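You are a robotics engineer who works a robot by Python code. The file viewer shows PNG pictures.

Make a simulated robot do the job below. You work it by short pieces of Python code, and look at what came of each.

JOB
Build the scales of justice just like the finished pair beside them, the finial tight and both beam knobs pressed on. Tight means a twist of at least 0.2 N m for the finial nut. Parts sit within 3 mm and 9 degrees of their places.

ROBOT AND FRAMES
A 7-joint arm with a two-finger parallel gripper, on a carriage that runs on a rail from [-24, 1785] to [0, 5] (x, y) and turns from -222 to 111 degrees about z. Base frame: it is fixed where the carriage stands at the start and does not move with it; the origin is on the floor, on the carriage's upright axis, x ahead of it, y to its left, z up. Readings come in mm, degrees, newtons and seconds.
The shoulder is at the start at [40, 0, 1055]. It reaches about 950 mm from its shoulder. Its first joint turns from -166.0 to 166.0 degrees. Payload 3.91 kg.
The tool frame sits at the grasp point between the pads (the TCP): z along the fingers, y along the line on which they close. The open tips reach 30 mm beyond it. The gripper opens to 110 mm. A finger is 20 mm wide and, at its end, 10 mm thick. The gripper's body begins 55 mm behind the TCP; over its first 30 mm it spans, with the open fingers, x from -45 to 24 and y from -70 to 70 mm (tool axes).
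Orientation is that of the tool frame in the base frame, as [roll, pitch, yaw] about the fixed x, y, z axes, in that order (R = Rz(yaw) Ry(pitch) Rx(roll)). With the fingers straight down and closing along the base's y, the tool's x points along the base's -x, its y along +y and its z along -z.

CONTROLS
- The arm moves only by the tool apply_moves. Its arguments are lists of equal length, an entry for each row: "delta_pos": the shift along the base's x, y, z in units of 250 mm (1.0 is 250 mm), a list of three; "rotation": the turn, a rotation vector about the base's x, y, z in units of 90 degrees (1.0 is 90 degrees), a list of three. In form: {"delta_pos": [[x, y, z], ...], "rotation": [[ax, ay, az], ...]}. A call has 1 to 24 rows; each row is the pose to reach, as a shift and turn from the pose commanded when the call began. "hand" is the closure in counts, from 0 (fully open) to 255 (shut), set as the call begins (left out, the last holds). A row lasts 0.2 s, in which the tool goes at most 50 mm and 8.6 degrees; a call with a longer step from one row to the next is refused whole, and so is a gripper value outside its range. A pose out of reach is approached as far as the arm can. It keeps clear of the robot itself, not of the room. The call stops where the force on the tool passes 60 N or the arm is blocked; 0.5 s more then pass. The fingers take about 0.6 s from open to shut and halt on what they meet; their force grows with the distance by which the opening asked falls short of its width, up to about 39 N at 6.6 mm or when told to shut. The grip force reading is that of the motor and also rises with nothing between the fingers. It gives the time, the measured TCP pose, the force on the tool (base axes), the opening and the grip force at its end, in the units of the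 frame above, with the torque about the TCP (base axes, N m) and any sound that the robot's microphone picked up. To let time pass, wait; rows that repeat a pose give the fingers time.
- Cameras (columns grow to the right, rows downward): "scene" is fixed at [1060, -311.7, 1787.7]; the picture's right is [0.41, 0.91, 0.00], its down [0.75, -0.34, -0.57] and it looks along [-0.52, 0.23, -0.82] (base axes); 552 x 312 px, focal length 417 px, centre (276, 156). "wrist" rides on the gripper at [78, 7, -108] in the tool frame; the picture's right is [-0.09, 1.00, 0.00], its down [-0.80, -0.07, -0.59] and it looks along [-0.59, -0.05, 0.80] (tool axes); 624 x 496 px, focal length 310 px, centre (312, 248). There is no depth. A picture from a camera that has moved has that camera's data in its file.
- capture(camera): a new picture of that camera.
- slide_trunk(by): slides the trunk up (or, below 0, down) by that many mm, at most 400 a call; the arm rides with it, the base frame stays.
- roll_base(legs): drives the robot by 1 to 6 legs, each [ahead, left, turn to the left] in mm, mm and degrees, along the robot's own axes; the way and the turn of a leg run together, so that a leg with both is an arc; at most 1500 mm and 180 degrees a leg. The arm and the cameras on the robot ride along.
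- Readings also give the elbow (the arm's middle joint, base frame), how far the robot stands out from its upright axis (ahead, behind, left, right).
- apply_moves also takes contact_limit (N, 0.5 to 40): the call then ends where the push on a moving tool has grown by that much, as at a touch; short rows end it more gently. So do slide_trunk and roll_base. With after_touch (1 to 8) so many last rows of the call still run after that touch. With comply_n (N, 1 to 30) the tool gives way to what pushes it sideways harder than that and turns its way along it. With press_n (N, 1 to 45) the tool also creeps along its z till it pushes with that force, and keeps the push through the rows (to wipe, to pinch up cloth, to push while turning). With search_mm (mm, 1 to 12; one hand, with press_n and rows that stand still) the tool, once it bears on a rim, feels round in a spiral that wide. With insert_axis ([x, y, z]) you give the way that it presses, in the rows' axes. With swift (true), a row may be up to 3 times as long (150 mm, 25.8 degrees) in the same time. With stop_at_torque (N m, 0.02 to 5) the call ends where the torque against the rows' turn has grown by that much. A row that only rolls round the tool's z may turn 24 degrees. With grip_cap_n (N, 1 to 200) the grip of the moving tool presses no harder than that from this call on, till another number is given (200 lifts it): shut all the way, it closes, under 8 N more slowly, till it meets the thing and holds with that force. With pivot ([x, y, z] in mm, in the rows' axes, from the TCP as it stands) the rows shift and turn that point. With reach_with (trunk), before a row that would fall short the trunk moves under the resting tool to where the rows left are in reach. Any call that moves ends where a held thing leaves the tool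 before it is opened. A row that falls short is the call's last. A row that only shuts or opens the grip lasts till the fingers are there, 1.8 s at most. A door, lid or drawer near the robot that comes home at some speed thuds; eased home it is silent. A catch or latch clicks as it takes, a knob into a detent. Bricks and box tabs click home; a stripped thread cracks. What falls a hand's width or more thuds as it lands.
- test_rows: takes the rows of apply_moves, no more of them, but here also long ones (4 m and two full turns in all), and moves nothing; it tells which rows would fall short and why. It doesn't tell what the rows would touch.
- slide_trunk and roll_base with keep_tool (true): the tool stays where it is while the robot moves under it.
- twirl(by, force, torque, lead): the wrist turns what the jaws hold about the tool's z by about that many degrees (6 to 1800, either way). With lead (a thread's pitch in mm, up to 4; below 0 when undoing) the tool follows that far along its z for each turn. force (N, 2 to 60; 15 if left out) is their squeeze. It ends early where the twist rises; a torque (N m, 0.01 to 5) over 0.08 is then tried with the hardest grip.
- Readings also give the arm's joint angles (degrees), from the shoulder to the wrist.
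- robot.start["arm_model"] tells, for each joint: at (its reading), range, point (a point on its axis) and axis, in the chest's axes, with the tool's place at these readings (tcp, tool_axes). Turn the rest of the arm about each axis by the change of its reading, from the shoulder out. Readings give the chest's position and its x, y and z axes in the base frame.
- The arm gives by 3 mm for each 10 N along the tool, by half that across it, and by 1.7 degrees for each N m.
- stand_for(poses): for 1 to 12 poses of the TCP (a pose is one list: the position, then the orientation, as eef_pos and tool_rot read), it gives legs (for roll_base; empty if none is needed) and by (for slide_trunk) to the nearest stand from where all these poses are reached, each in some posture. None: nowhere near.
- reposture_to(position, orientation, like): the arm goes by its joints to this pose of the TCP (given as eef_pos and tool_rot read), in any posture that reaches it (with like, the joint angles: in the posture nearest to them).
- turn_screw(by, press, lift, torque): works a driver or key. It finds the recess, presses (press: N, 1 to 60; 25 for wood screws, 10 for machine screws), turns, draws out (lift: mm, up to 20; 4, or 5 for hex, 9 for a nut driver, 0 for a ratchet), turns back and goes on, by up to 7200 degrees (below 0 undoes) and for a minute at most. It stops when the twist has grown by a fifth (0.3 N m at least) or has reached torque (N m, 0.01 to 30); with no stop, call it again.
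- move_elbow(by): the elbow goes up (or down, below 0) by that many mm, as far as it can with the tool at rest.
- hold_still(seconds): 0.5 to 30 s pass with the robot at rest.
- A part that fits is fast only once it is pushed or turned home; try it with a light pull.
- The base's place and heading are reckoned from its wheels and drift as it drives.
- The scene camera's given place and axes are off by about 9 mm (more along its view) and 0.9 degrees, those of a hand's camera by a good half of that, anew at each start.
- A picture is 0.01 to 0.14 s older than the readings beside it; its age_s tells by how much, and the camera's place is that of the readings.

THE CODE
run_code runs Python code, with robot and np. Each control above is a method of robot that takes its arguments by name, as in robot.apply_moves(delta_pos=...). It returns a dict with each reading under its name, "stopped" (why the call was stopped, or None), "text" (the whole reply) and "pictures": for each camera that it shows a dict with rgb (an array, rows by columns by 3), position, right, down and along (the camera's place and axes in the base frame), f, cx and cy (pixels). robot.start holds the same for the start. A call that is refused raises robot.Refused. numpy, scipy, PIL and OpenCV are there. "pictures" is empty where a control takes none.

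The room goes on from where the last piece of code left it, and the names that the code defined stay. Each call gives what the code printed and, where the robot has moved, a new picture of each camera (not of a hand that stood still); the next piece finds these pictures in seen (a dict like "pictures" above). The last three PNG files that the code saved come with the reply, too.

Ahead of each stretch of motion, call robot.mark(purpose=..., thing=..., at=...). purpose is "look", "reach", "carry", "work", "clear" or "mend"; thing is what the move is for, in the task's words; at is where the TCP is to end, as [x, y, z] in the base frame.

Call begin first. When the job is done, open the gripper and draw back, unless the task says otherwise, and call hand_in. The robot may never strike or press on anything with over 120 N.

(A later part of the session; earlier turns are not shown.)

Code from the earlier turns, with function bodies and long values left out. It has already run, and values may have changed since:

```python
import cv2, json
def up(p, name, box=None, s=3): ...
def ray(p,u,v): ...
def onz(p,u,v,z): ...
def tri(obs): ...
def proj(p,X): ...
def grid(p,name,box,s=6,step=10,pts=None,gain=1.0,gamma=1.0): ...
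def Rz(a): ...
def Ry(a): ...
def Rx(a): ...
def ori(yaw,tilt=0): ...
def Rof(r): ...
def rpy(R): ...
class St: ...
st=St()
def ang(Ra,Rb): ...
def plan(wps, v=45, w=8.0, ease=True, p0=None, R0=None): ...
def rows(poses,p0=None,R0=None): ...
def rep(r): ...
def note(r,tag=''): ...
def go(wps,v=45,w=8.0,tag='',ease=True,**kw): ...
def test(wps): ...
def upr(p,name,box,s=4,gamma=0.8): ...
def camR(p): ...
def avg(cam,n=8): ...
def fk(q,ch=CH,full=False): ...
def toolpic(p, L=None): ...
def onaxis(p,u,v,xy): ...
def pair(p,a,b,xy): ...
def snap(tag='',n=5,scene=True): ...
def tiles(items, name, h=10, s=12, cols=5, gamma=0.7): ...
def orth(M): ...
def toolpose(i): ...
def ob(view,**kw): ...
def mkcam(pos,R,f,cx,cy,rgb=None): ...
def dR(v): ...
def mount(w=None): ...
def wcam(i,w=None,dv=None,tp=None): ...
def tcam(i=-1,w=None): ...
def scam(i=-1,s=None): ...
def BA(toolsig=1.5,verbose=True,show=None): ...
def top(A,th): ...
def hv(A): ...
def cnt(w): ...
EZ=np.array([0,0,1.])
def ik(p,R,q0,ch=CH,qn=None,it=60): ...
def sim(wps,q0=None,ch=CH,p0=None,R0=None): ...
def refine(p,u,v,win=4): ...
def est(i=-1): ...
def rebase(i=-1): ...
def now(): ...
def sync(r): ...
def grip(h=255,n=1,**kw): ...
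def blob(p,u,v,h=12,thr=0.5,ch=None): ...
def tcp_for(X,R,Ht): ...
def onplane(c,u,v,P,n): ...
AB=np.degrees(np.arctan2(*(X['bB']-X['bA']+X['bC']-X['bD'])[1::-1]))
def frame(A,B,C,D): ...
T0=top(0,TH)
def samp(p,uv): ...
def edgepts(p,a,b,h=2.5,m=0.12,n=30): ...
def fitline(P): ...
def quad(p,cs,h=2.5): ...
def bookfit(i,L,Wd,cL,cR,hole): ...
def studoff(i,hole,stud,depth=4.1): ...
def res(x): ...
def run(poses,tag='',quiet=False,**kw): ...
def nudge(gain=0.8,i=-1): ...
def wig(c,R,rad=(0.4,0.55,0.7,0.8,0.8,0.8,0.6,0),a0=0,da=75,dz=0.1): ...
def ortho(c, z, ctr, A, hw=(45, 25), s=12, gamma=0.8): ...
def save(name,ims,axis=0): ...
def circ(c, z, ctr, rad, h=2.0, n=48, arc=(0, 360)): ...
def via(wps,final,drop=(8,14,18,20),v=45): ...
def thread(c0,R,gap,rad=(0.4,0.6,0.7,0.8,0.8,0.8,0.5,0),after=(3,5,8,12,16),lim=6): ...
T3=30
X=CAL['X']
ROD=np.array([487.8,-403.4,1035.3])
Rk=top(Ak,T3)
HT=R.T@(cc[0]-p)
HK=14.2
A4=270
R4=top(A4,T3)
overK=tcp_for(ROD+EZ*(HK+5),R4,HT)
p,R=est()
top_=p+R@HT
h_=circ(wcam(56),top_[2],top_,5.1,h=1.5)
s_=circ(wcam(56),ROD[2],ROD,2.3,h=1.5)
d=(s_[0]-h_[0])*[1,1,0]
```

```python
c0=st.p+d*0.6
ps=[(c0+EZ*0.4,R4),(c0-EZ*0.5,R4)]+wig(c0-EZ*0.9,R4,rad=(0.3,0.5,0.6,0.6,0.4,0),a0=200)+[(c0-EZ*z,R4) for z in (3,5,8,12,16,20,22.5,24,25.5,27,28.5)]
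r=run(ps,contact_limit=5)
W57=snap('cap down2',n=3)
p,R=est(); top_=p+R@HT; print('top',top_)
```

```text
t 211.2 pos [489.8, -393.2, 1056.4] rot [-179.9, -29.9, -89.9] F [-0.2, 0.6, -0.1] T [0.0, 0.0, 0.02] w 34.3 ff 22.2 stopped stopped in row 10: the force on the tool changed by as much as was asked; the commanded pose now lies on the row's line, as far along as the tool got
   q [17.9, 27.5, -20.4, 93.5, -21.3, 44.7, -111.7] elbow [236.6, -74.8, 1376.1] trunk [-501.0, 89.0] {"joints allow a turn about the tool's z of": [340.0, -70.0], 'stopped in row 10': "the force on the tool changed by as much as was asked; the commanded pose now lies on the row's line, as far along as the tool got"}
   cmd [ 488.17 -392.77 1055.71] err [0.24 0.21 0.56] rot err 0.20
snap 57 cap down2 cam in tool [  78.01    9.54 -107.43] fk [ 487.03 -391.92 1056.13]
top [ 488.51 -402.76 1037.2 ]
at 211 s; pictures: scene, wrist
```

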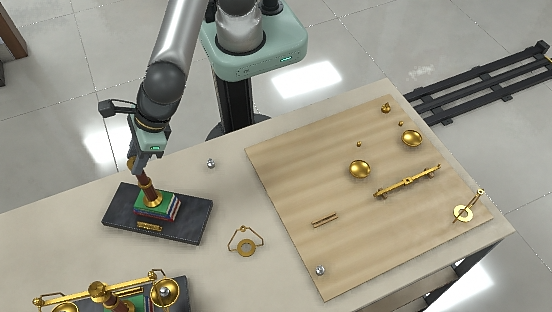

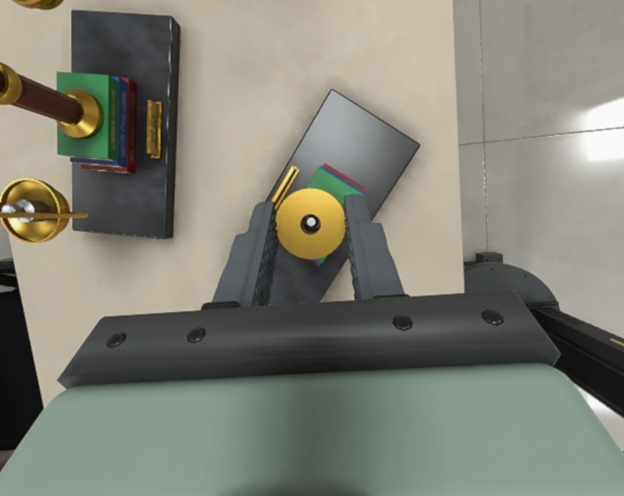

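```python
for i in (55,56,57):
    p,R=est(i); t_=p+R@HT
    o_=circ(wcam(i),t_[2],t_,17.8,h=1.5); h_=circ(wcam(i),t_[2],t_,5.1,h=1.5); s_=circ(wcam(i),ROD[2],ROD,2.3,h=1.5); print(i,'outer',o_[0]-t_,o_[1],'hole',h_[0]-t_,'stud-hole',s_[0]-h_[0])
d=(s_[0]-h_[0])*[1,1,0]
save('a.png',[ortho(wcam(57),ROD[2],ROD,0,(12,12),25,gamma=0.7)],1)
```

```text
55 outer [-0.01 -0.01  0.  ] 18.08938540301554 hole [-0.03 -0.05  0.  ] stud-hole [  1.05   0.7  -19.51]
56 outer [-0.03  0.02  0.  ] 18.0664085329776 hole [-0.08 -0.05  0.  ] stud-hole [-0.8  -0.77 -2.82]
57 outer [-0.03  0.06  0.  ] 18.03978650555983 hole [0.01 0.04 0.  ] stud-hole [-0.34 -1.1  -1.9 ]
at 211 s; pictures: a.png
```

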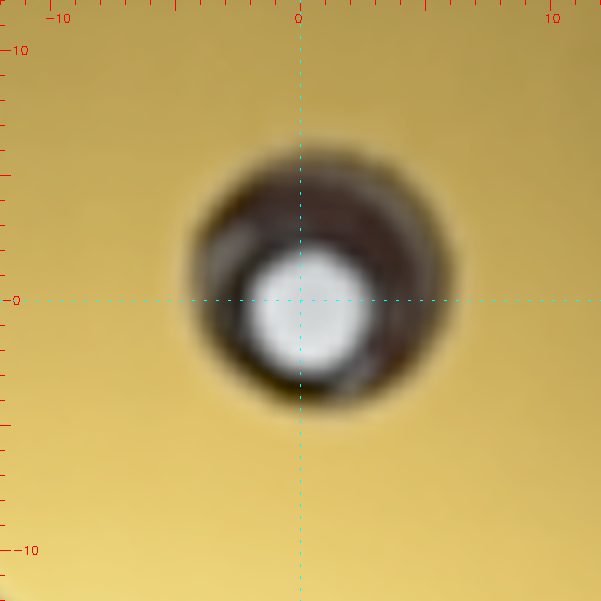

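```python
c0=st.p+d*0.9
ps=[(c0+EZ*1.5,R4),(c0+EZ*0.8,R4),(c0-EZ*0.3,R4)]+wig(c0-EZ*0.6,R4,rad=(0.4,0.6,0.7,0.7,0.5,0),a0=250)+[(c0-EZ*z,R4) for z in (3,5,8,12,16,20,22,23.5,25,26.5,28)]
r=run(ps,contact_limit=5)
W58=snap('cap down3',n=3)
p,R=est(); top_=p+R@HT; print('top',top_)
h_=circ(wcam(58),top_[2],top_,5.1,h=1.5); s_=circ(wcam(58),ROD[2],ROD,2.3,h=1.5); print(s_[0]-h_[0])
```

```text
t 215.3 pos [488.6, -393.2, 1030.6] rot [-179.9, -29.9, -89.9] F [-0.4, 0.8, 3.9] T [-0.01, 0.05, 0.01] w 32.7 ff 22.9 stopped None
   q [18.0, 29.4, -20.5, 95.0, -21.8, 41.5, -110.1] elbow [243.8, -79.3, 1367.5] trunk [-501.0, 89.0] {"joints allow a turn about the tool's z of": [340.0, -70.0]}
   cmd [ 487.87 -393.77 1027.71] err [0.01 0.28 3.08] rot err 0.20
snap 58 cap down3 cam in tool [  80.11    7.94 -108.06] fk [ 487.16 -393.76 1030.97]
top [ 488.32 -404.   1012.15]
[-0.43  0.62 23.15]
at 215 s; pictures: scene, wrist
```

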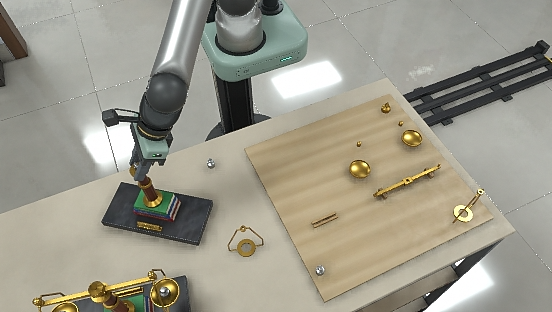

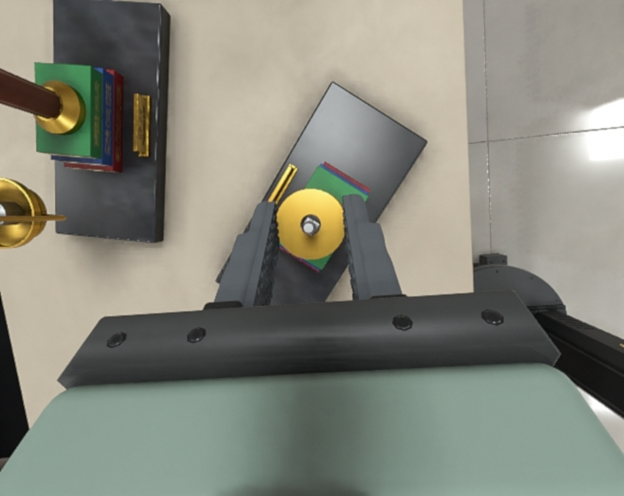

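```python
BH=X['beamh'].copy(); Am=271.8; Rm=top(Am,T3)
gm=BH*[1,1,0]-9*hv(Am)+EZ*(BH[2]+19.5)
robot.mark(purpose='clear',thing='brass capital of the column',at=(st.p-50*st.R[:,2]).round().tolist())
r=run([(st.p+EZ*2.5,R4)],hand=cnt(50),quiet=True)
r=grip(cnt(50),quiet=True) if r['width']<45 else r
back=st.p-50*st.R[:,2]
r=go([(back,st.R)],v=28,quiet=True)
robot.mark(purpose='reach',thing='beam',at=gm.round().tolist())
test([(gm,Rm)])
r=run(via([((560,-180,1050),Rm),((665,190,935),Rm)],(gm+EZ*26,Rm),drop=(9,17,22,25)),hand=cnt(32))
W59=snap('beam pre',n=3,scene=False)
save('a.png',[ortho(wcam(59),831,BH,Am,(110,18),7),ortho(wcam(40),831,BH,Am,(110,18),7)],0)
save('b.png',[ortho(wcam(59),831,BH,Am,(20,16),18),ortho(wcam(40),831,BH,Am,(20,16),18)],1)
```

```text
every row is in reach
t 221.5 pos [677.7, 237.5, 877.6] rot [179.8, -29.9, -88.0] F [0.9, 0.5, -0.1] T [0.0, -0.01, 0.0] w 32.0 ff 0.0 stopped None
   q [-30.5, 70.5, -7.0, 40.6, -20.3, 83.1, -59.6] elbow [361.5, 185.0, 1148.0] trunk [-501.0, 89.0] {"joints allow a turn about the tool's z of": [250.0, -120.0]}
   cmd [677.43 238.08 876.45] err [ 0.32 -0.14  0.96] rot err 0.22
snap 59 beam pre cam in tool [  78.57    5.97 -108.91] fk [677.8  238.37 877.21]
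at 221 s; pictures: scene, wrist, a.png, b.png
```

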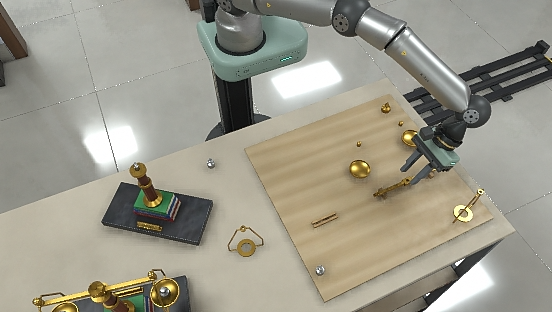

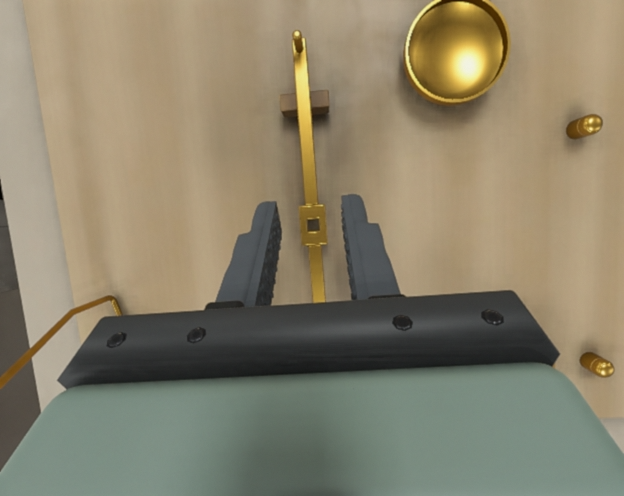

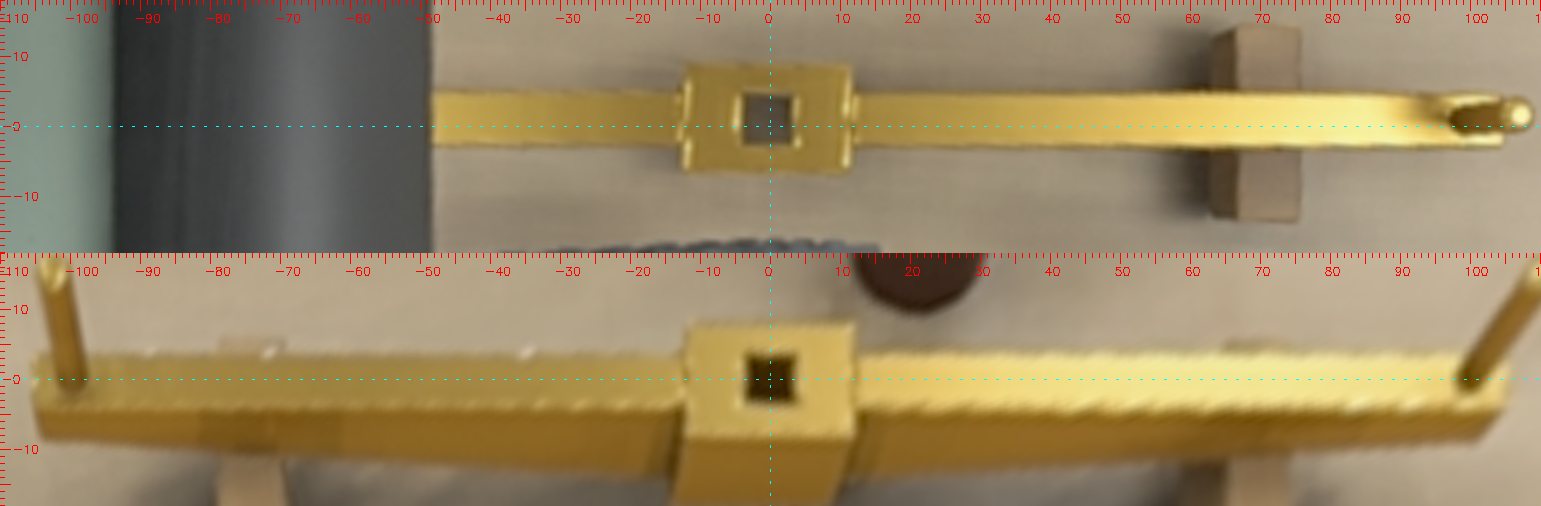

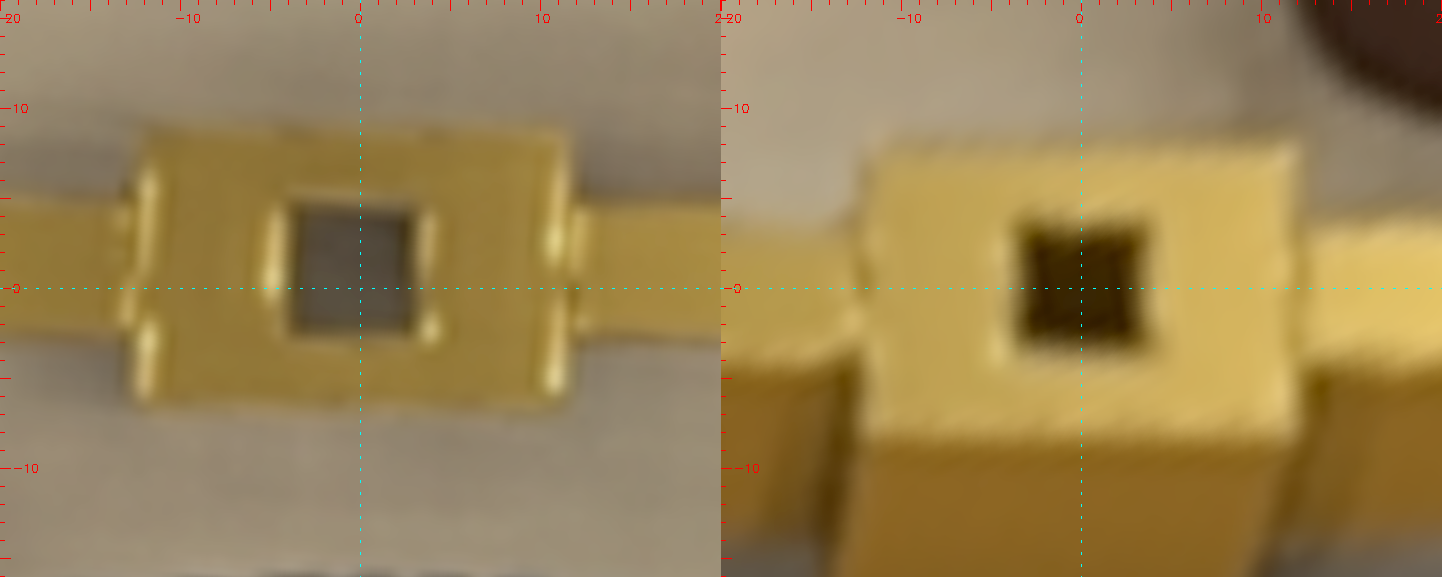

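```python
c40=wcam(40); a=onz(c40,97.7,215.2,830.3); b=onaxis(c40,107,221.5,a[:2]); print('hub height',a[2]-b[2])
a=onz(c40,126,128.7,830.3); b=onaxis(c40,115.1,117.8,a[:2]); print('pin height',b[2]-a[2])
BH=np.array([678.8,229.6,830.3]); p,R=est(59)
gm=BH*[1,1,0]-9*hv(Am)+EZ*851.5; d=gm-p; print(d)
c0=st.p+d*[0.7,0.7,0]
r=run([(c0+EZ*d[2]*f,Rm) for f in (0.2,0.55,0.85,1)],quiet=True)
r=grip(255,grip_cap_n=200)
W60=snap('beam held',n=3,scene=False)
save('b.png',[ortho(wcam(60),830.3,BH,Am,(20,16),18)],1)
save('a.png',[ortho(wcam(60),830.3,BH,Am,(110,18),7)],0)
```

```text
hub height 11.734112956196554
pin height 14.46707494846703
[  0.4    0.77 -26.33]
t 223.2 pos [678.4, 237.1, 849.7] rot [179.8, -29.9, -88.0] F [0.3, -0.1, 0.5] T [0.01, -0.02, -0.01] w 15.6 ff 39.1 stopped None
   q [-30.4, 73.1, -6.8, 39.7, -20.3, 81.6, -58.8] elbow [366.2, 188.2, 1131.9] trunk [-501.0, 89.0] {'mean force': [-0.32, 0.12, 0.01], "joints allow a turn about the tool's z of": [250.0, -120.0]}
   cmd [677.71 238.61 850.11] err [ 0.7  -0.46 -0.41] rot err 0.22
snap 60 beam held cam in tool [  77.1     7.52 -109.06] fk [678.41 239.21 849.7 ]
at 223 s; pictures: scene, wrist, b.png, a.png
```

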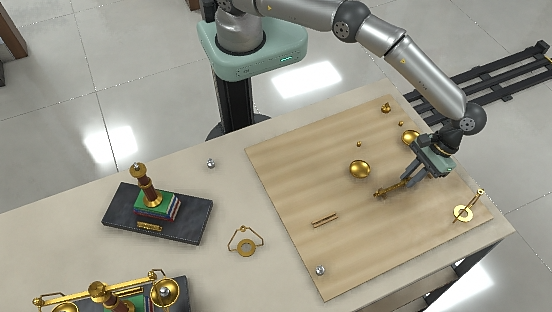

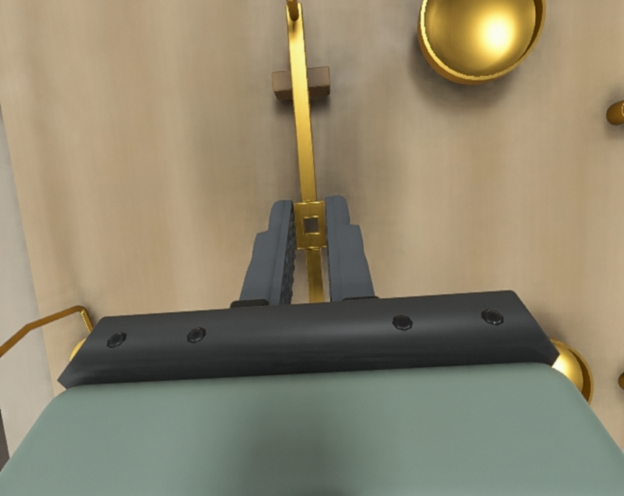

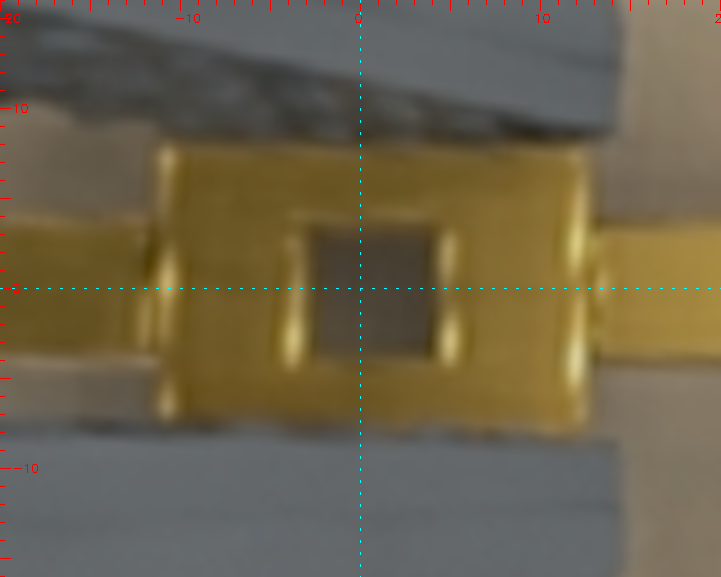

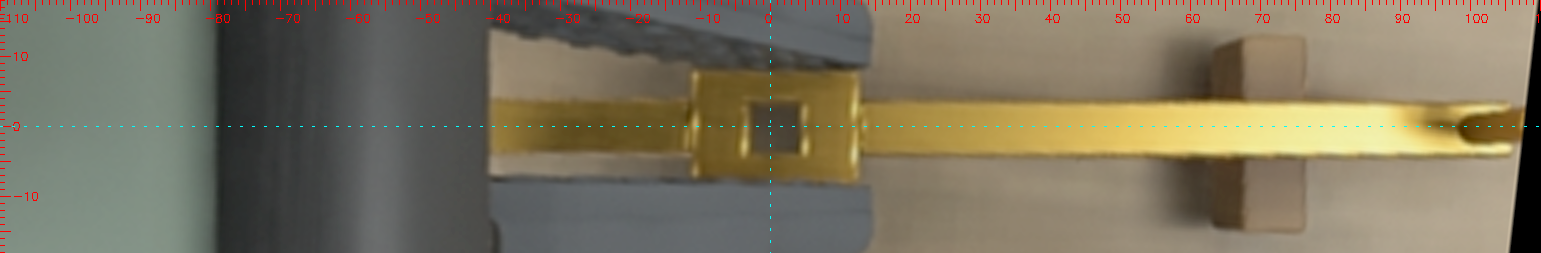

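```python
p,R=est(60); HT=R.T@(BH+0.7*hv(Am)-0.15*hv(Am+90)-p); print(HT, 'beam az in hand', np.degrees(np.arctan2(*(R@T0.T[:,0])[1::-1])))
HB=11.8; A4=AB+180; R4=top(A4+0.2,T3)
overB=tcp_for(ROD+EZ*(HB+5),R4,HT)
robot.mark(purpose='carry',thing='beam',at=tcp_for([ROD[0],ROD[1],1024.5],R4,HT).round().tolist())
r=run(via([(st.p+EZ*50,Rm),((590,-60,1030),top(258,T3)),((505,-345,1091),R4)],(overB,R4)))
W61=snap('beam over',n=4,scene=False)
p,R=est(); top_=p+R@HT; print('top-rod',top_-ROD)
save('a.png',[ortho(wcam(61),ROD[2],ROD,A4,(12,12),25,gamma=0.7),ortho(wcam(61),top_[2],ROD,A4,(12,12),25,gamma=0.7)],1)
```

```text
[-1.6  -0.15 21.64] beam az in hand -88.16437637947963
t 228.1 pos [494.4, -396.1, 1070.9] rot [-179.7, -30.2, -125.9] F [-0.3, 0.0, -1.7] T [0.0, 0.02, -0.02] w 15.6 ff 39.3 stopped None
   q [16.3, 37.4, -24.5, 75.6, -16.6, 70.0, -84.4] elbow [282.2, -87.5, 1335.8] trunk [-501.0, 89.0] {"joints allow a turn about the tool's z of": [300.0, -100.0]}
   cmd [ 493.23 -395.68 1071.64] err [ 0.47 -0.36  0.02] rot err 0.44
snap 61 beam over cam in tool [  78.72    7.64 -109.73] fk [ 493.   -395.98 1072.43]
top-rod [ 0.62 -0.27 17.22]
at 228 s; pictures: scene, wrist, a.png
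```

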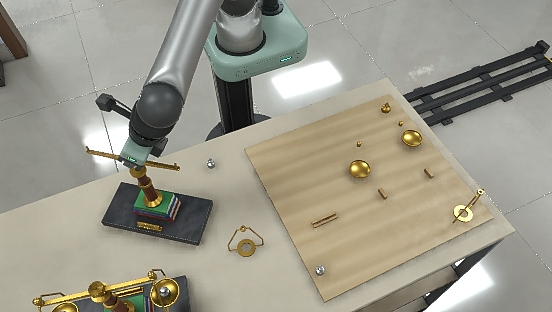

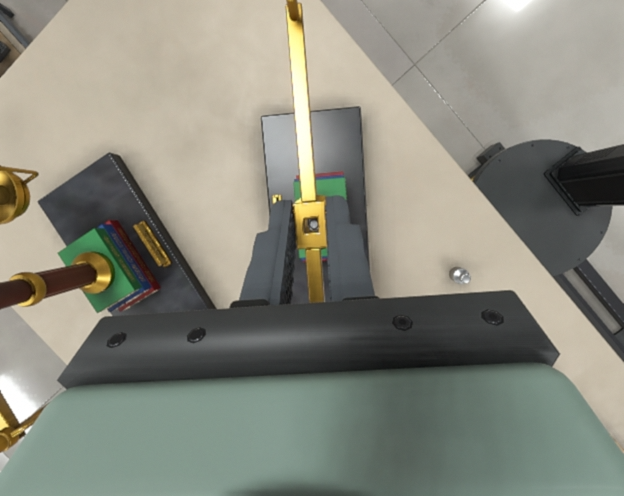

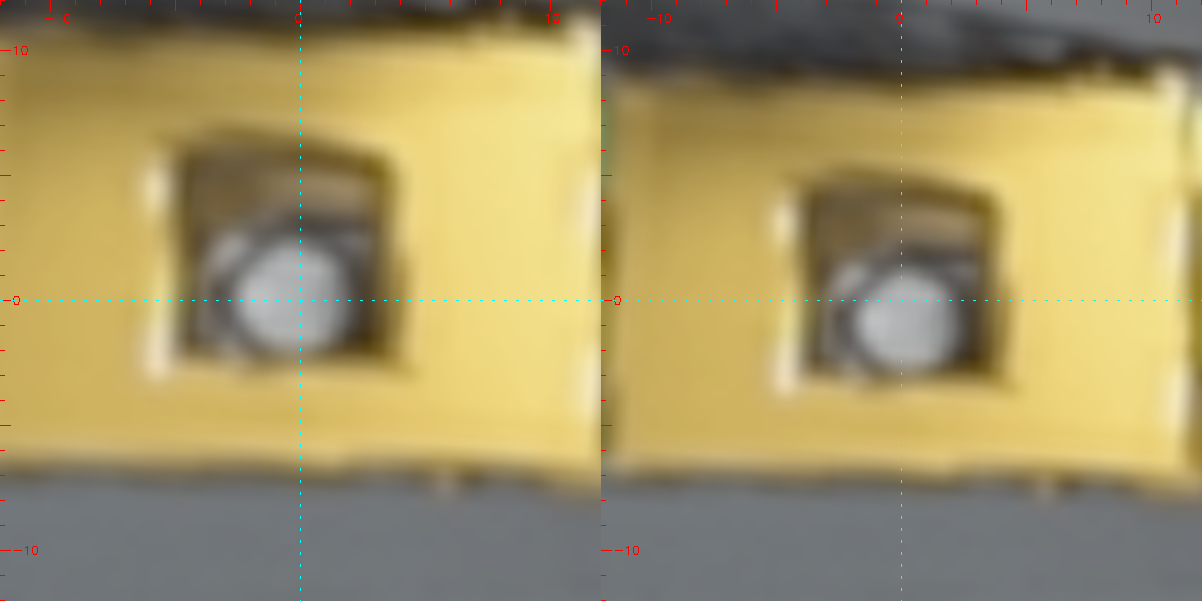

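```python
d=-0.2*hv(A4)-0.55*hv(A4+90)
r=thread(st.p+d*0.7,R4,5.4,rad=(0.4,0.6,0.7,0.7,0.7,0.4,0),after=(3,5,7.5,9.5,11,12.5,14,15),lim=5)
W62=snap('beam down',n=3)
p,R=est(); top_=p+R@HT; print('top',top_)
s_=circ(wcam(62),ROD[2],ROD,2.3,h=1.5); d=s_[0]-top_; print('stud-hole',d@hv(A4),d@hv(A4+90))
save('a.png',[ortho(wcam(62),ROD[2],ROD,A4,(12,12),25,gamma=0.7)],1)
```

```text
t 232.9 pos [492.1, -395.8, 1042.7] rot [-179.7, -30.2, -125.9] F [-0.2, -0.1, 0.9] T [0.02, -0.01, 0.04] w 15.6 ff 38.6 stopped stopped in row 21: the force on the tool changed by as much as was asked; the commanded pose now lies on the row's line, as far along as the tool got
   q [16.2, 38.7, -24.2, 78.1, -16.7, 66.6, -82.9] elbow [289.3, -88.1, 1329.9] trunk [-500.0, 90.0] {"joints allow a turn about the tool's z of": [300.0, -100.0], 'stopped in row 21': "the force on the tool changed by as much as was asked; the commanded pose now lies on the row's line, as far along as the tool got"}
   cmd [ 493.   -395.34 1043.38] err [-0.52 -0.16  0.  ] rot err 0.44
snap 62 beam down cam in tool [  78.73    5.7  -109.83] fk [ 492.87 -395.21 1044.07]
top [ 487.43 -403.58 1024.3 ]
stud-hole -0.3437410439465527 0.36186067889530543
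at 233 s; pictures: scene, wrist, a.png
```

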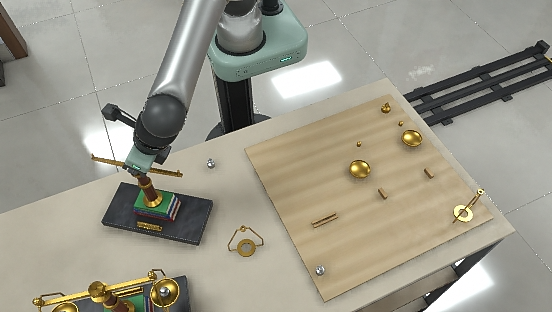

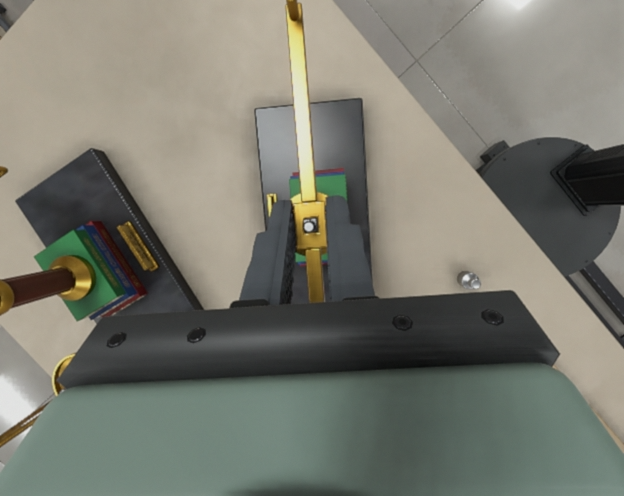

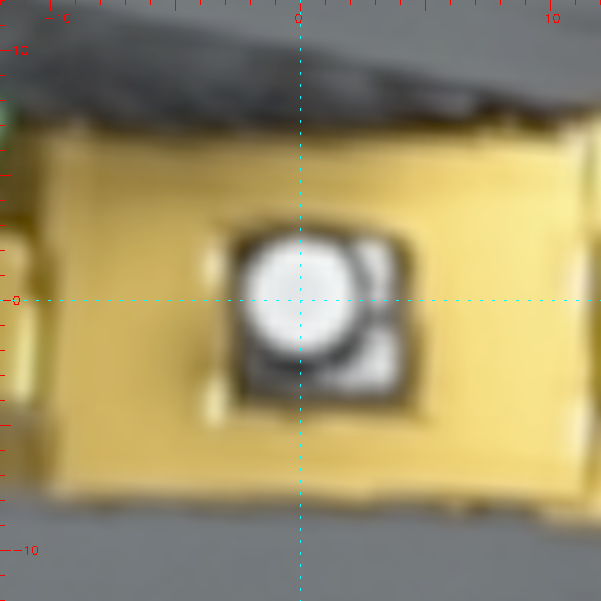

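```python
def side(c,ctr,hw=(20,25),s=14,gamma=0.8):
    # resample on the upright plane through ctr that faces the camera
    d=np.array(ctr,float)-c['position']; A=np.degrees(np.arctan2(d[1],d[0]))-90
    a=np.arange(-hw[0]*s,hw[0]*s+1)/s; b=np.arange(hw[1]*s,-hw[1]*s-1,-1)/s
    P=np.array(ctr,float)+a[None,:,None]*hv(A)+b[:,None,None]*EZ
    uv=proj(c,P).astype(np.float32)
    t=cv2.remap(c['rgb'],uv[...,0],uv[...,1],cv2.INTER_CUBIC); t=(255*(t/255.)**gamma).astype(np.uint8).copy()
    H,Wd=t.shape[:2]
    for k in range(-int(hw[0]),int(hw[0])+1):
        cv2.line(t,(Wd//2+k*s,0),(Wd//2+k*s,10 if k%5==0 else 4),(255,0,0),1)
        if k%10==0: cv2.putText(t,str(k),(Wd//2+k*s-6,22),cv2.FONT_HERSHEY_SIMPLEX,0.4,(255,0,0),1)
    for k in range(-int(hw[1]),int(hw[1])+1):
        z=int(round(ctr[2]))+k
        cv2.line(t,(0,H//2-k*s),(10 if z%5==0 else 4,H//2-k*s),(255,0,0),1)
        if z%10==0: cv2.putText(t,str(z),(12,H//2-k*s+4),cv2.FONT_HERSHEY_SIMPLEX,0.4,(255,0,0),1)
    for k in range(0,H,12): t[k:k+3,Wd//2]=(0,255,255)
    return t
FN=X['fintip'].copy(); print(FN)
MT=tri([(wcam(1),317,268),(scam(2),96.5,289)])[0]; print(MT)
mc=np.array([X[n] for n in ('m0','m1','m2','m3')]); mf=(mc[0]+mc[1]-mc[2]-mc[3]); mf/=np.linalg.norm(mf); MA=mc.mean(0)-6.2*mf; print('model axis',MA)
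save('a.png',[side(wcam(20),[FN[0],FN[1],822],(22,35),10),side(wcam(6),[FN[0],FN[1],822],(22,35),10),side(wcam(1),[MA[0],MA[1],1030],(22,35),10)],1)
save('b.png',[side(wcam(44),[ROD[0],ROD[1],1028],(8,14),30)],1)
```

```text
[430.13 320.57 844.95]
[ 739.82 -524.73 1057.46]
model axis [ 728.5  -528.14  821.26]
at 233 s; pictures: a.png, b.png
```

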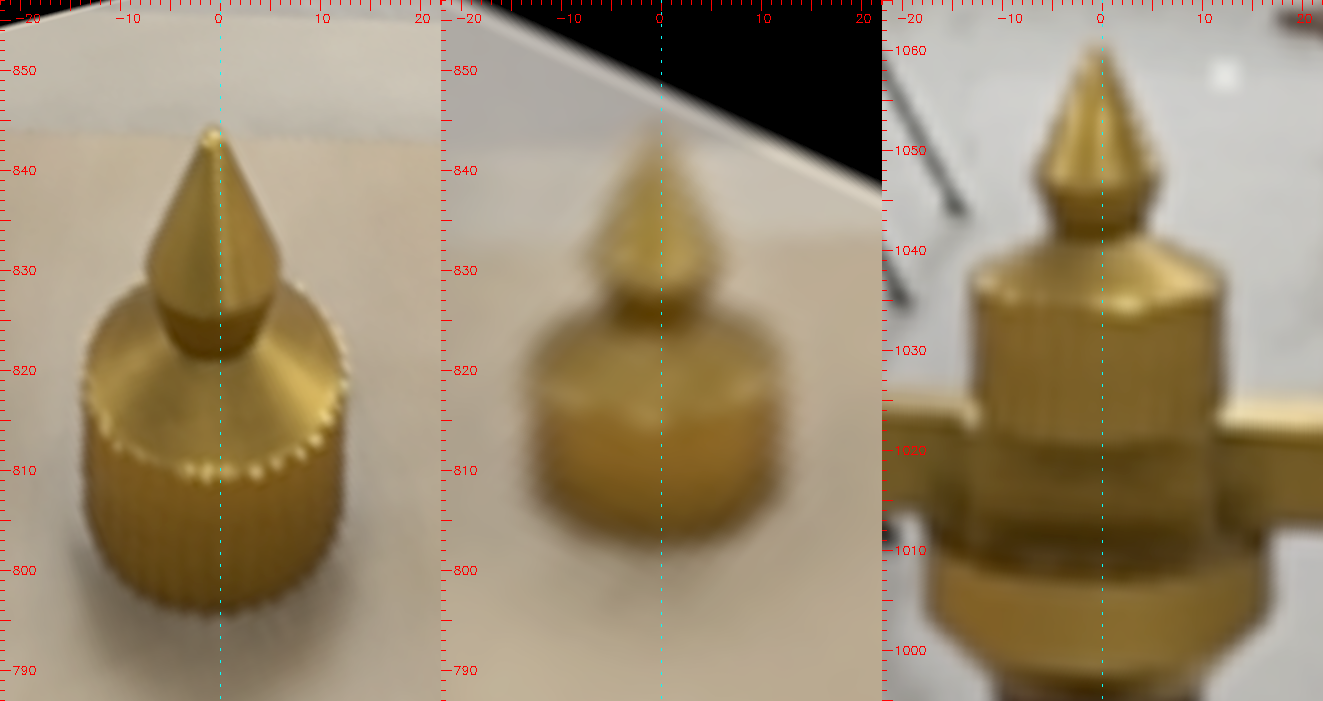

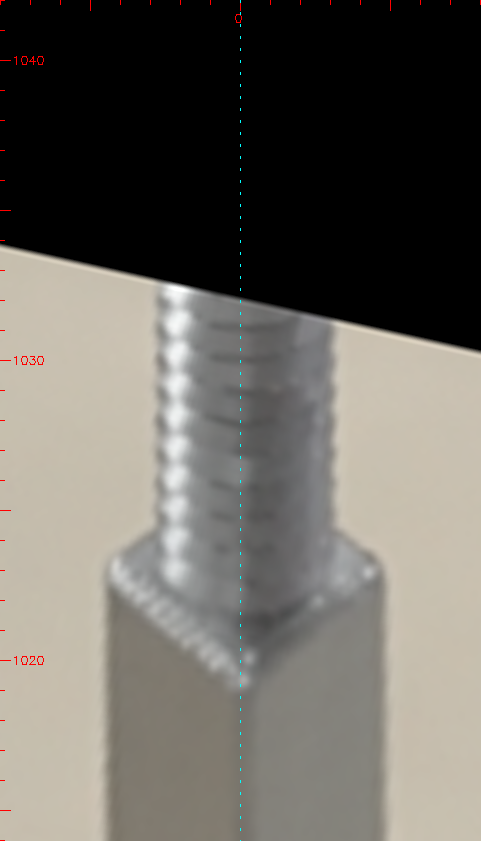

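```python
FN=np.array([430.3,320.6,844.6]); Yn=50; Rn=ori(Yn,0)
gn=FN*[1,1,0]+EZ*840.8
robot.mark(purpose='clear',thing='beam',at=(st.p-50*st.R[:,2]).round().tolist())
r=grip(cnt(30),quiet=True)
r=go([(st.p-50*st.R[:,2],st.R)],v=28,quiet=True)
robot.mark(purpose='reach',thing='finial nut',at=gn.round().tolist())
r=run(via([((490,-200,1070),top(232,22)),((435,280,920),Rn)],(gn+EZ*20,Rn),drop=(9,17,22,25)),hand=cnt(42))
W63=snap('finial pre',n=3,scene=False)
save('a.png',[ortho(wcam(63),820.2,FN,Yn,(24,20),12),ortho(wcam(63),808,FN,Yn,(24,20),12)],1)
print(est()[0]-gn); tiles([(W63,*proj(wcam(63),FN),'tip')],'b.png',h=20,s=10,cols=1)
```

```text
t 239.5 pos [430.1, 320.4, 860.0] rot [180.0, 0.2, -129.8] F [0.3, 1.0, -0.3] T [0.0, 0.03, 0.03] w 41.7 ff 0.0 stopped None
   q [-39.9, 37.5, -0.7, 106.3, 0.7, 36.0, -11.5] elbow [241.9, 166.5, 1333.5] trunk [-500.0, 90.0] {"joints allow a turn about the tool's z of": [230.0, -210.0]}
   cmd [430.3 320.6 860.8] err [ 0.1   0.18 -0.39] rot err 0.28
snap 63 finial pre cam in tool [  77.75    6.76 -108.87] fk [430.7  321.16 860.83]
[ 0.16  0.   19.76]
at 240 s; pictures: scene, wrist, a.png, b.png
```

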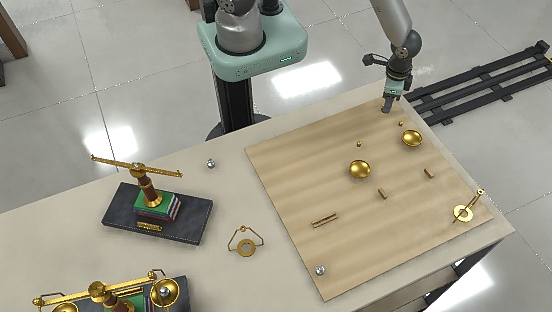

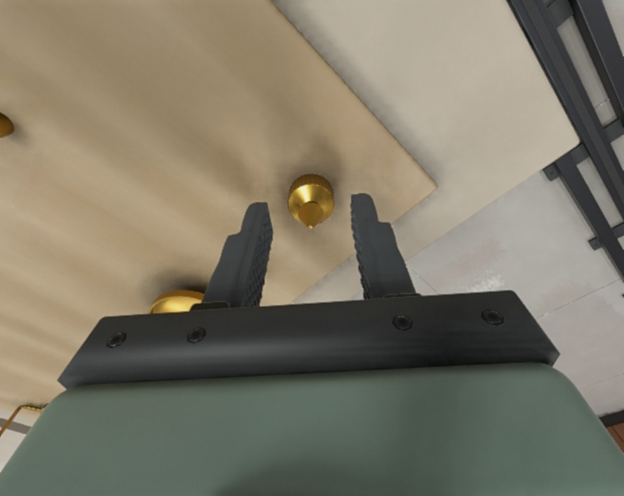

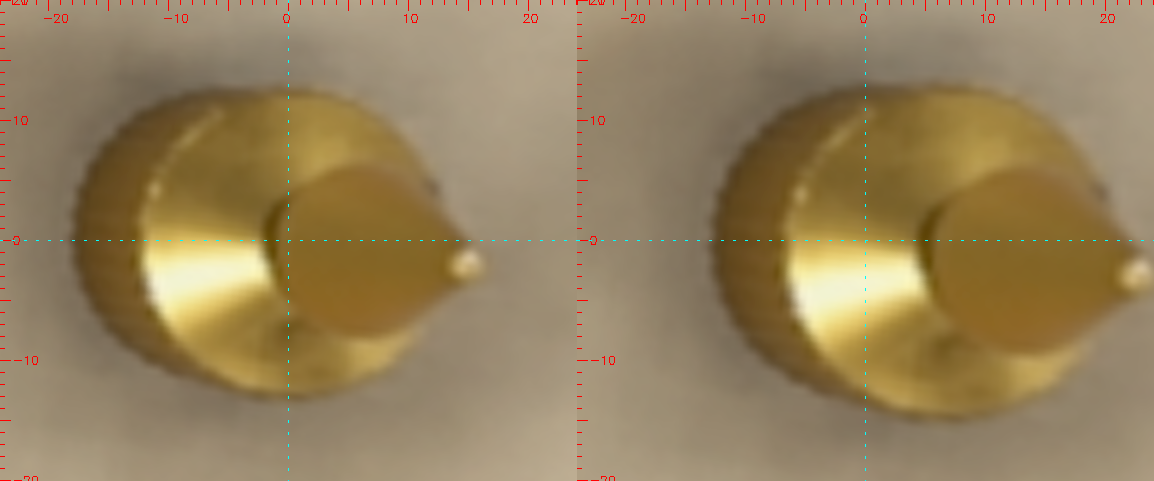

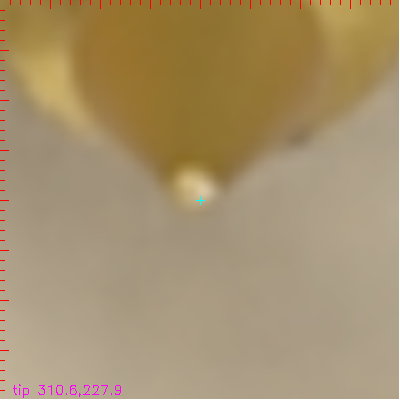

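```python
c0=st.p.copy()
r=run([(c0-EZ*z,Rn) for z in (5,12,17.5,19.8)],quiet=True)
r=grip(255,grip_cap_n=25)
W64=snap('finial held',n=4,scene=False)
p,R=est(); print(p)
b=circ(wcam(64),808,p,13,h=1.5,arc=(Yn+125,Yn+235),n=30); t_=circ(wcam(64),820.3,p,13,h=1.5,arc=(Yn+30,Yn+60),n=10)
print('bottom arc',R.T@(b[0]-p),b[1:])
save('a.png',[ortho(wcam(64),820.3,p,Yn,(24,20),12),ortho(wcam(64),808,p,Yn,(24,20),12)],1)
```

```text
t 241.8 pos [431.0, 320.7, 840.3] rot [180.0, 0.2, -129.8] F [-0.1, -0.3, 0.9] T [-0.03, -0.01, 0.05] w 25.4 ff 23.6 stopped None
   q [-39.9, 39.7, -0.6, 106.3, 0.7, 33.8, -11.4] elbow [248.9, 173.4, 1322.8] trunk [-500.0, 90.0] {'mean force': [-0.06, 0.12, 0.12], "joints allow a turn about the tool's z of": [230.0, -210.0]}
   cmd [430.3 320.6 841. ] err [ 0.32  0.58 -0.13] rot err 0.28
snap 64 finial held cam in tool [  79.31    6.76 -109.28] fk [430.23 321.67 841.45]
[430.57 320.64 841.13]
bottom arc [ 0.33 -0.32 33.13] (np.float64(12.87319245799613), 30, 0.0557148965597305)
at 242 s; pictures: scene, wrist, a.png
```

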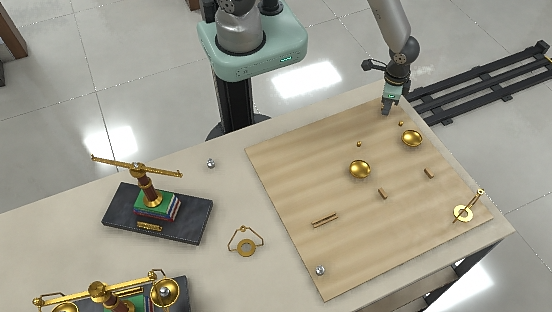

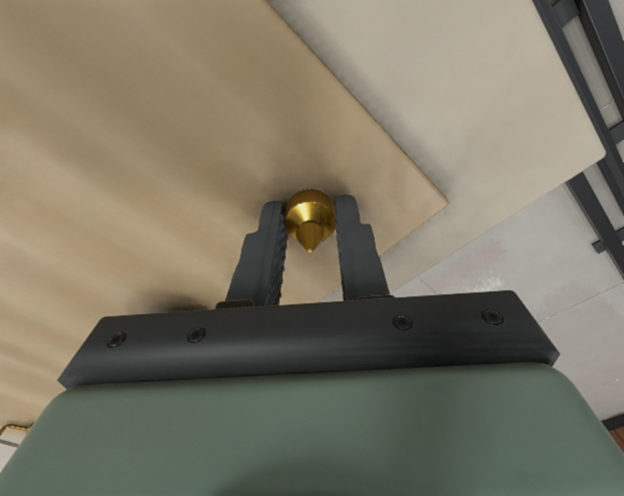

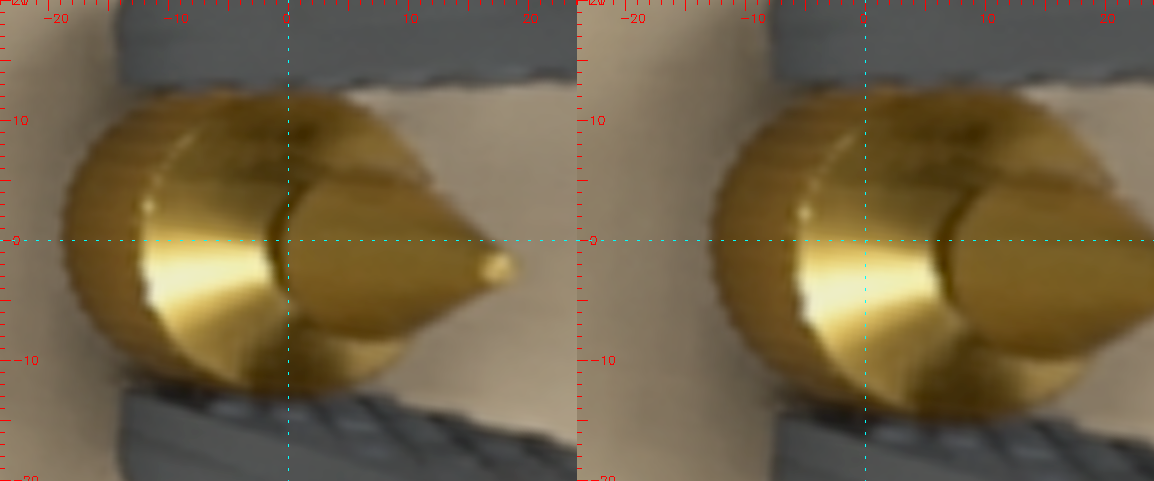

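```python
HT=np.array([0.2,-0.25,33.1]); Yp=60; Rn2=ori(Yp,0)
overN=tcp_for(ROD+EZ*30,Rn2,HT)
robot.mark(purpose='carry',thing='finial nut',at=tcp_for(ROD,Rn2,HT).round().tolist())
r=run(via([(st.p+EZ*60,Rn),((460,-50,1060),ori(55,0)),((482,-330,1118),Rn2)],(overN,Rn2)))
W65=snap('finial over',n=4,scene=False)
p,R=est(); b_=p+R@HT; print('bottom-rod',b_-ROD, 'tilt',R[:,2])
save('a.png',[ortho(wcam(65),ROD[2],ROD,0,(12,12),25,gamma=0.7)],1)
tiles([(W65,*proj(wcam(65),ROD),'tip')],'b.png',h=24,s=12,cols=1)
```

```text
t 247.0 pos [487.4, -404.4, 1100.2] rot [-179.9, 0.0, -120.0] F [0.4, -0.3, 0.1] T [0.03, -0.01, -0.03] w 25.2 ff 23.0 stopped None
   q [30.0, 35.3, -20.6, 69.3, 12.1, 77.5, -109.7] elbow [248.7, -136.0, 1343.7] trunk [-500.0, 90.0] {"joints allow a turn about the tool's z of": [310.0, -70.0]}
   cmd [ 487.68 -403.1  1098.4 ] err [-0.48 -0.94  1.07] rot err 0.10
snap 65 finial over cam in tool [  78.15    6.77 -106.71] fk [ 487.   -403.68 1098.74]
bottom-rod [-0.36 -1.02 30.93] tilt [ 0.  0. -1.]
at 247 s; pictures: scene, wrist, a.png, b.png
```

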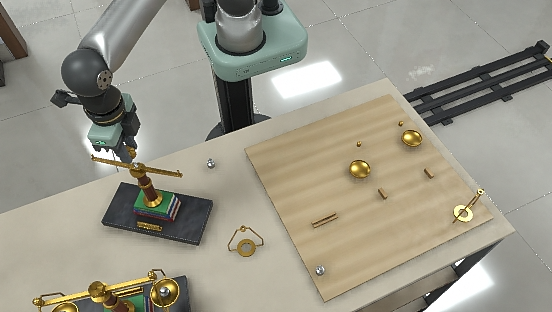

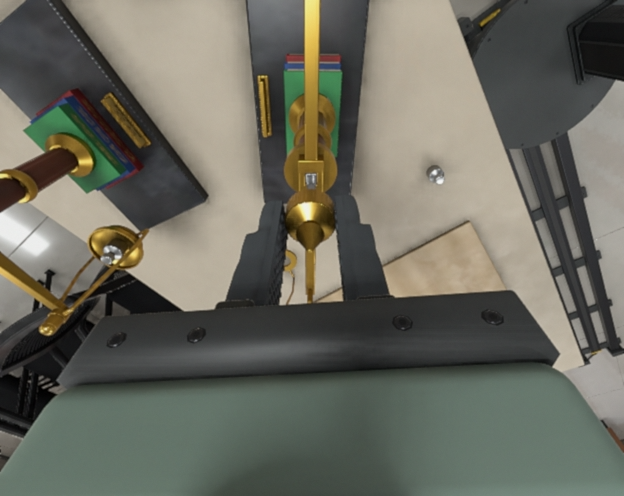

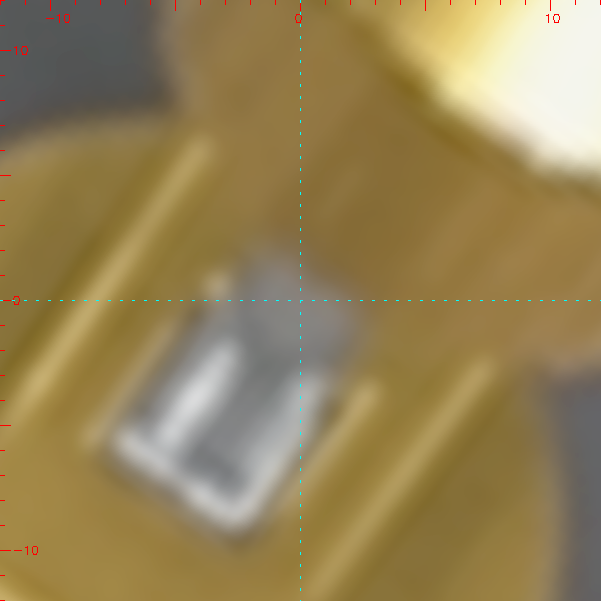

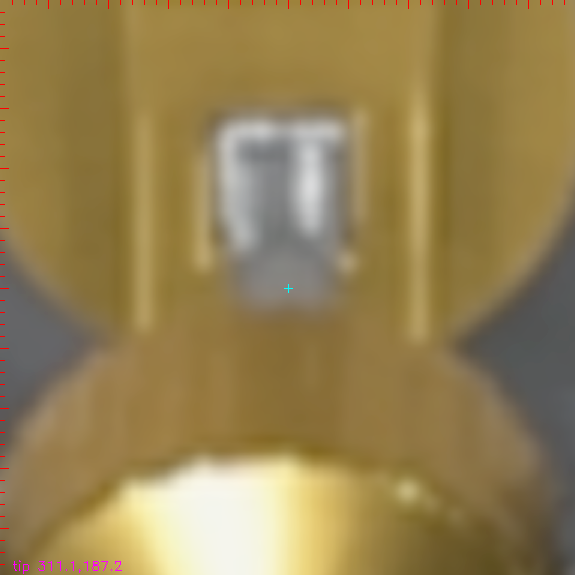

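```python
c0=st.p+[0,0.45,0]
r=run([(c0-EZ*z,Rn2) for z in (6,14,21,26)],quiet=True)
r=run([(c0-EZ*z,Rn2) for z in (28,29.5,31,32,33,34,35,36.5,38,40,42,44)],contact_limit=3)
print(r['text'])
W66=snap('finial touch',n=3,scene=False)
p,R=est(); b_=p+R@HT; print('bottom-rod',b_-ROD)
```

```text
t 250.9 pos [488.2, -403.7, 1059.1] rot [-179.9, 0.1, -120.0] F [0.1, 0.6, 0.2] T [0.02, -0.01, 0.03] w 25.2 ff 22.3 stopped stopped in row 11: the force on the tool changed by as much as was asked; the commanded pose now lies on the row's line, as far along as the tool got
   q [30.0, 36.4, -19.8, 73.5, 12.4, 72.1, -110.0] elbow [255.6, -138.3, 1342.0] trunk [-500.0, 90.0] {"joints allow a turn about the tool's z of": [310.0, -70.0], 'stopped in row 11': "the force on the tool changed by as much as was asked; the commanded pose now lies on the row's line, as far along as the tool got"}
   cmd [ 487.68 -402.65 1059.93] err [ 0.49 -0.63  0.  ] rot err 0.14
t: 250.9
eef_pos: [488.2, -403.7, 1059.1]
tool_rot: [-179.9, 0.1, -120.0]
contact_force: [0.1, 0.6, 0.2]
wrist_torque: [0.02, -0.01, 0.03]
width: 25.2
finger_force: 22.3
joint angles: [30.0, 36.4, -19.8, 73.5, 12.4, 72.1, -110.0]
elbow: [255.6, -138.3, 1342.0]
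joints allow a turn about the tool's z of: [310.0, -70.0]
trunk travel left (down, up): [-500.0, 90.0]
robot x, y, heading: [1.9, -1.1, -0.0]
stands out: [548.0, 209.0, 1996.0, 494.0]
chest position: [0.0, 0.8, 1056.2]
chest axes: [[1.0, 0.0, 0.0], [0.0, 1.0, 0.0], [0.0, 0.0, 1.0]]
stopped in row 11: the force on the tool changed by as much as was asked; the commanded pose now lies on the row's line, as far along as the tool got
snap 66 finial touch cam in tool [  78.85    6.71 -109.15] fk [ 488.14 -402.86 1060.76]
bottom-rod [ 0.51 -0.56 -8.36]
at 251 s; pictures: scene, wrist
```

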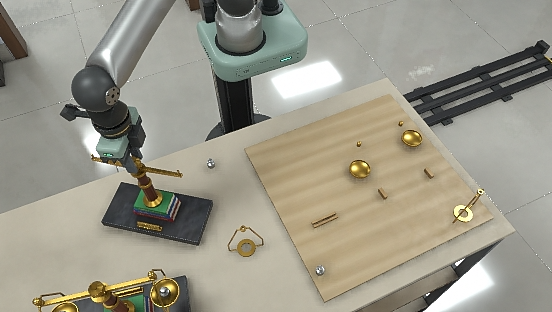

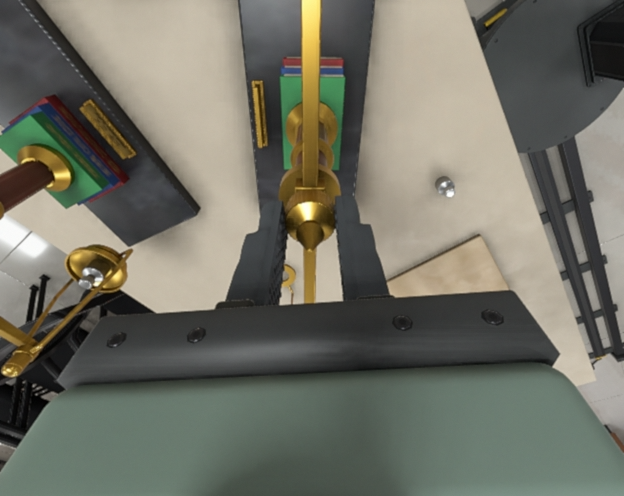

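```python
robot.mark(purpose='work',thing='finial nut',at=[487.8,-403.4,1057.4])
r=robot.twirl(by=1440,force=18,torque=0.3,lead=1.0); st.last=r; print(r['text']); sync(r)
W67=snap('finial tight',n=3)
p,R=est(); print(p)
```

```text
t: 309.3
eef_pos: [489.2, -404.5, 1058.4]
tool_rot: [180.0, -0.5, -50.6]
contact_force: [0.1, 0.1, -0.4]
mean force: [-0.08, -0.18, 0.1]
wrist_torque: [0.02, -0.01, 0.01]
width: 40.3
finger_force: 0.2
joint angles: [12.3, 44.8, -53.0, 74.0, 35.3, 77.3, 166.5]
elbow: [314.5, -90.3, 1309.6]
trunk travel left (down, up): [-500.0, 90.0]
robot x, y, heading: [1.9, -1.1, -0.0]
stands out: [555.0, 209.0, 1996.0, 494.0]
chest position: [0.0, 0.8, 1056.2]
chest axes: [[1.0, 0.0, 0.0], [0.0, 1.0, 0.0], [0.0, 0.0, 1.0]]
fingers rolled: 1190.0
strokes: 7
snap 67 finial tight cam in tool [  76.61    7.29 -107.44] fk [ 488.35 -403.25 1058.71]
[ 488.5  -403.75 1058.35]
at 309 s; pictures: scene, wrist
```

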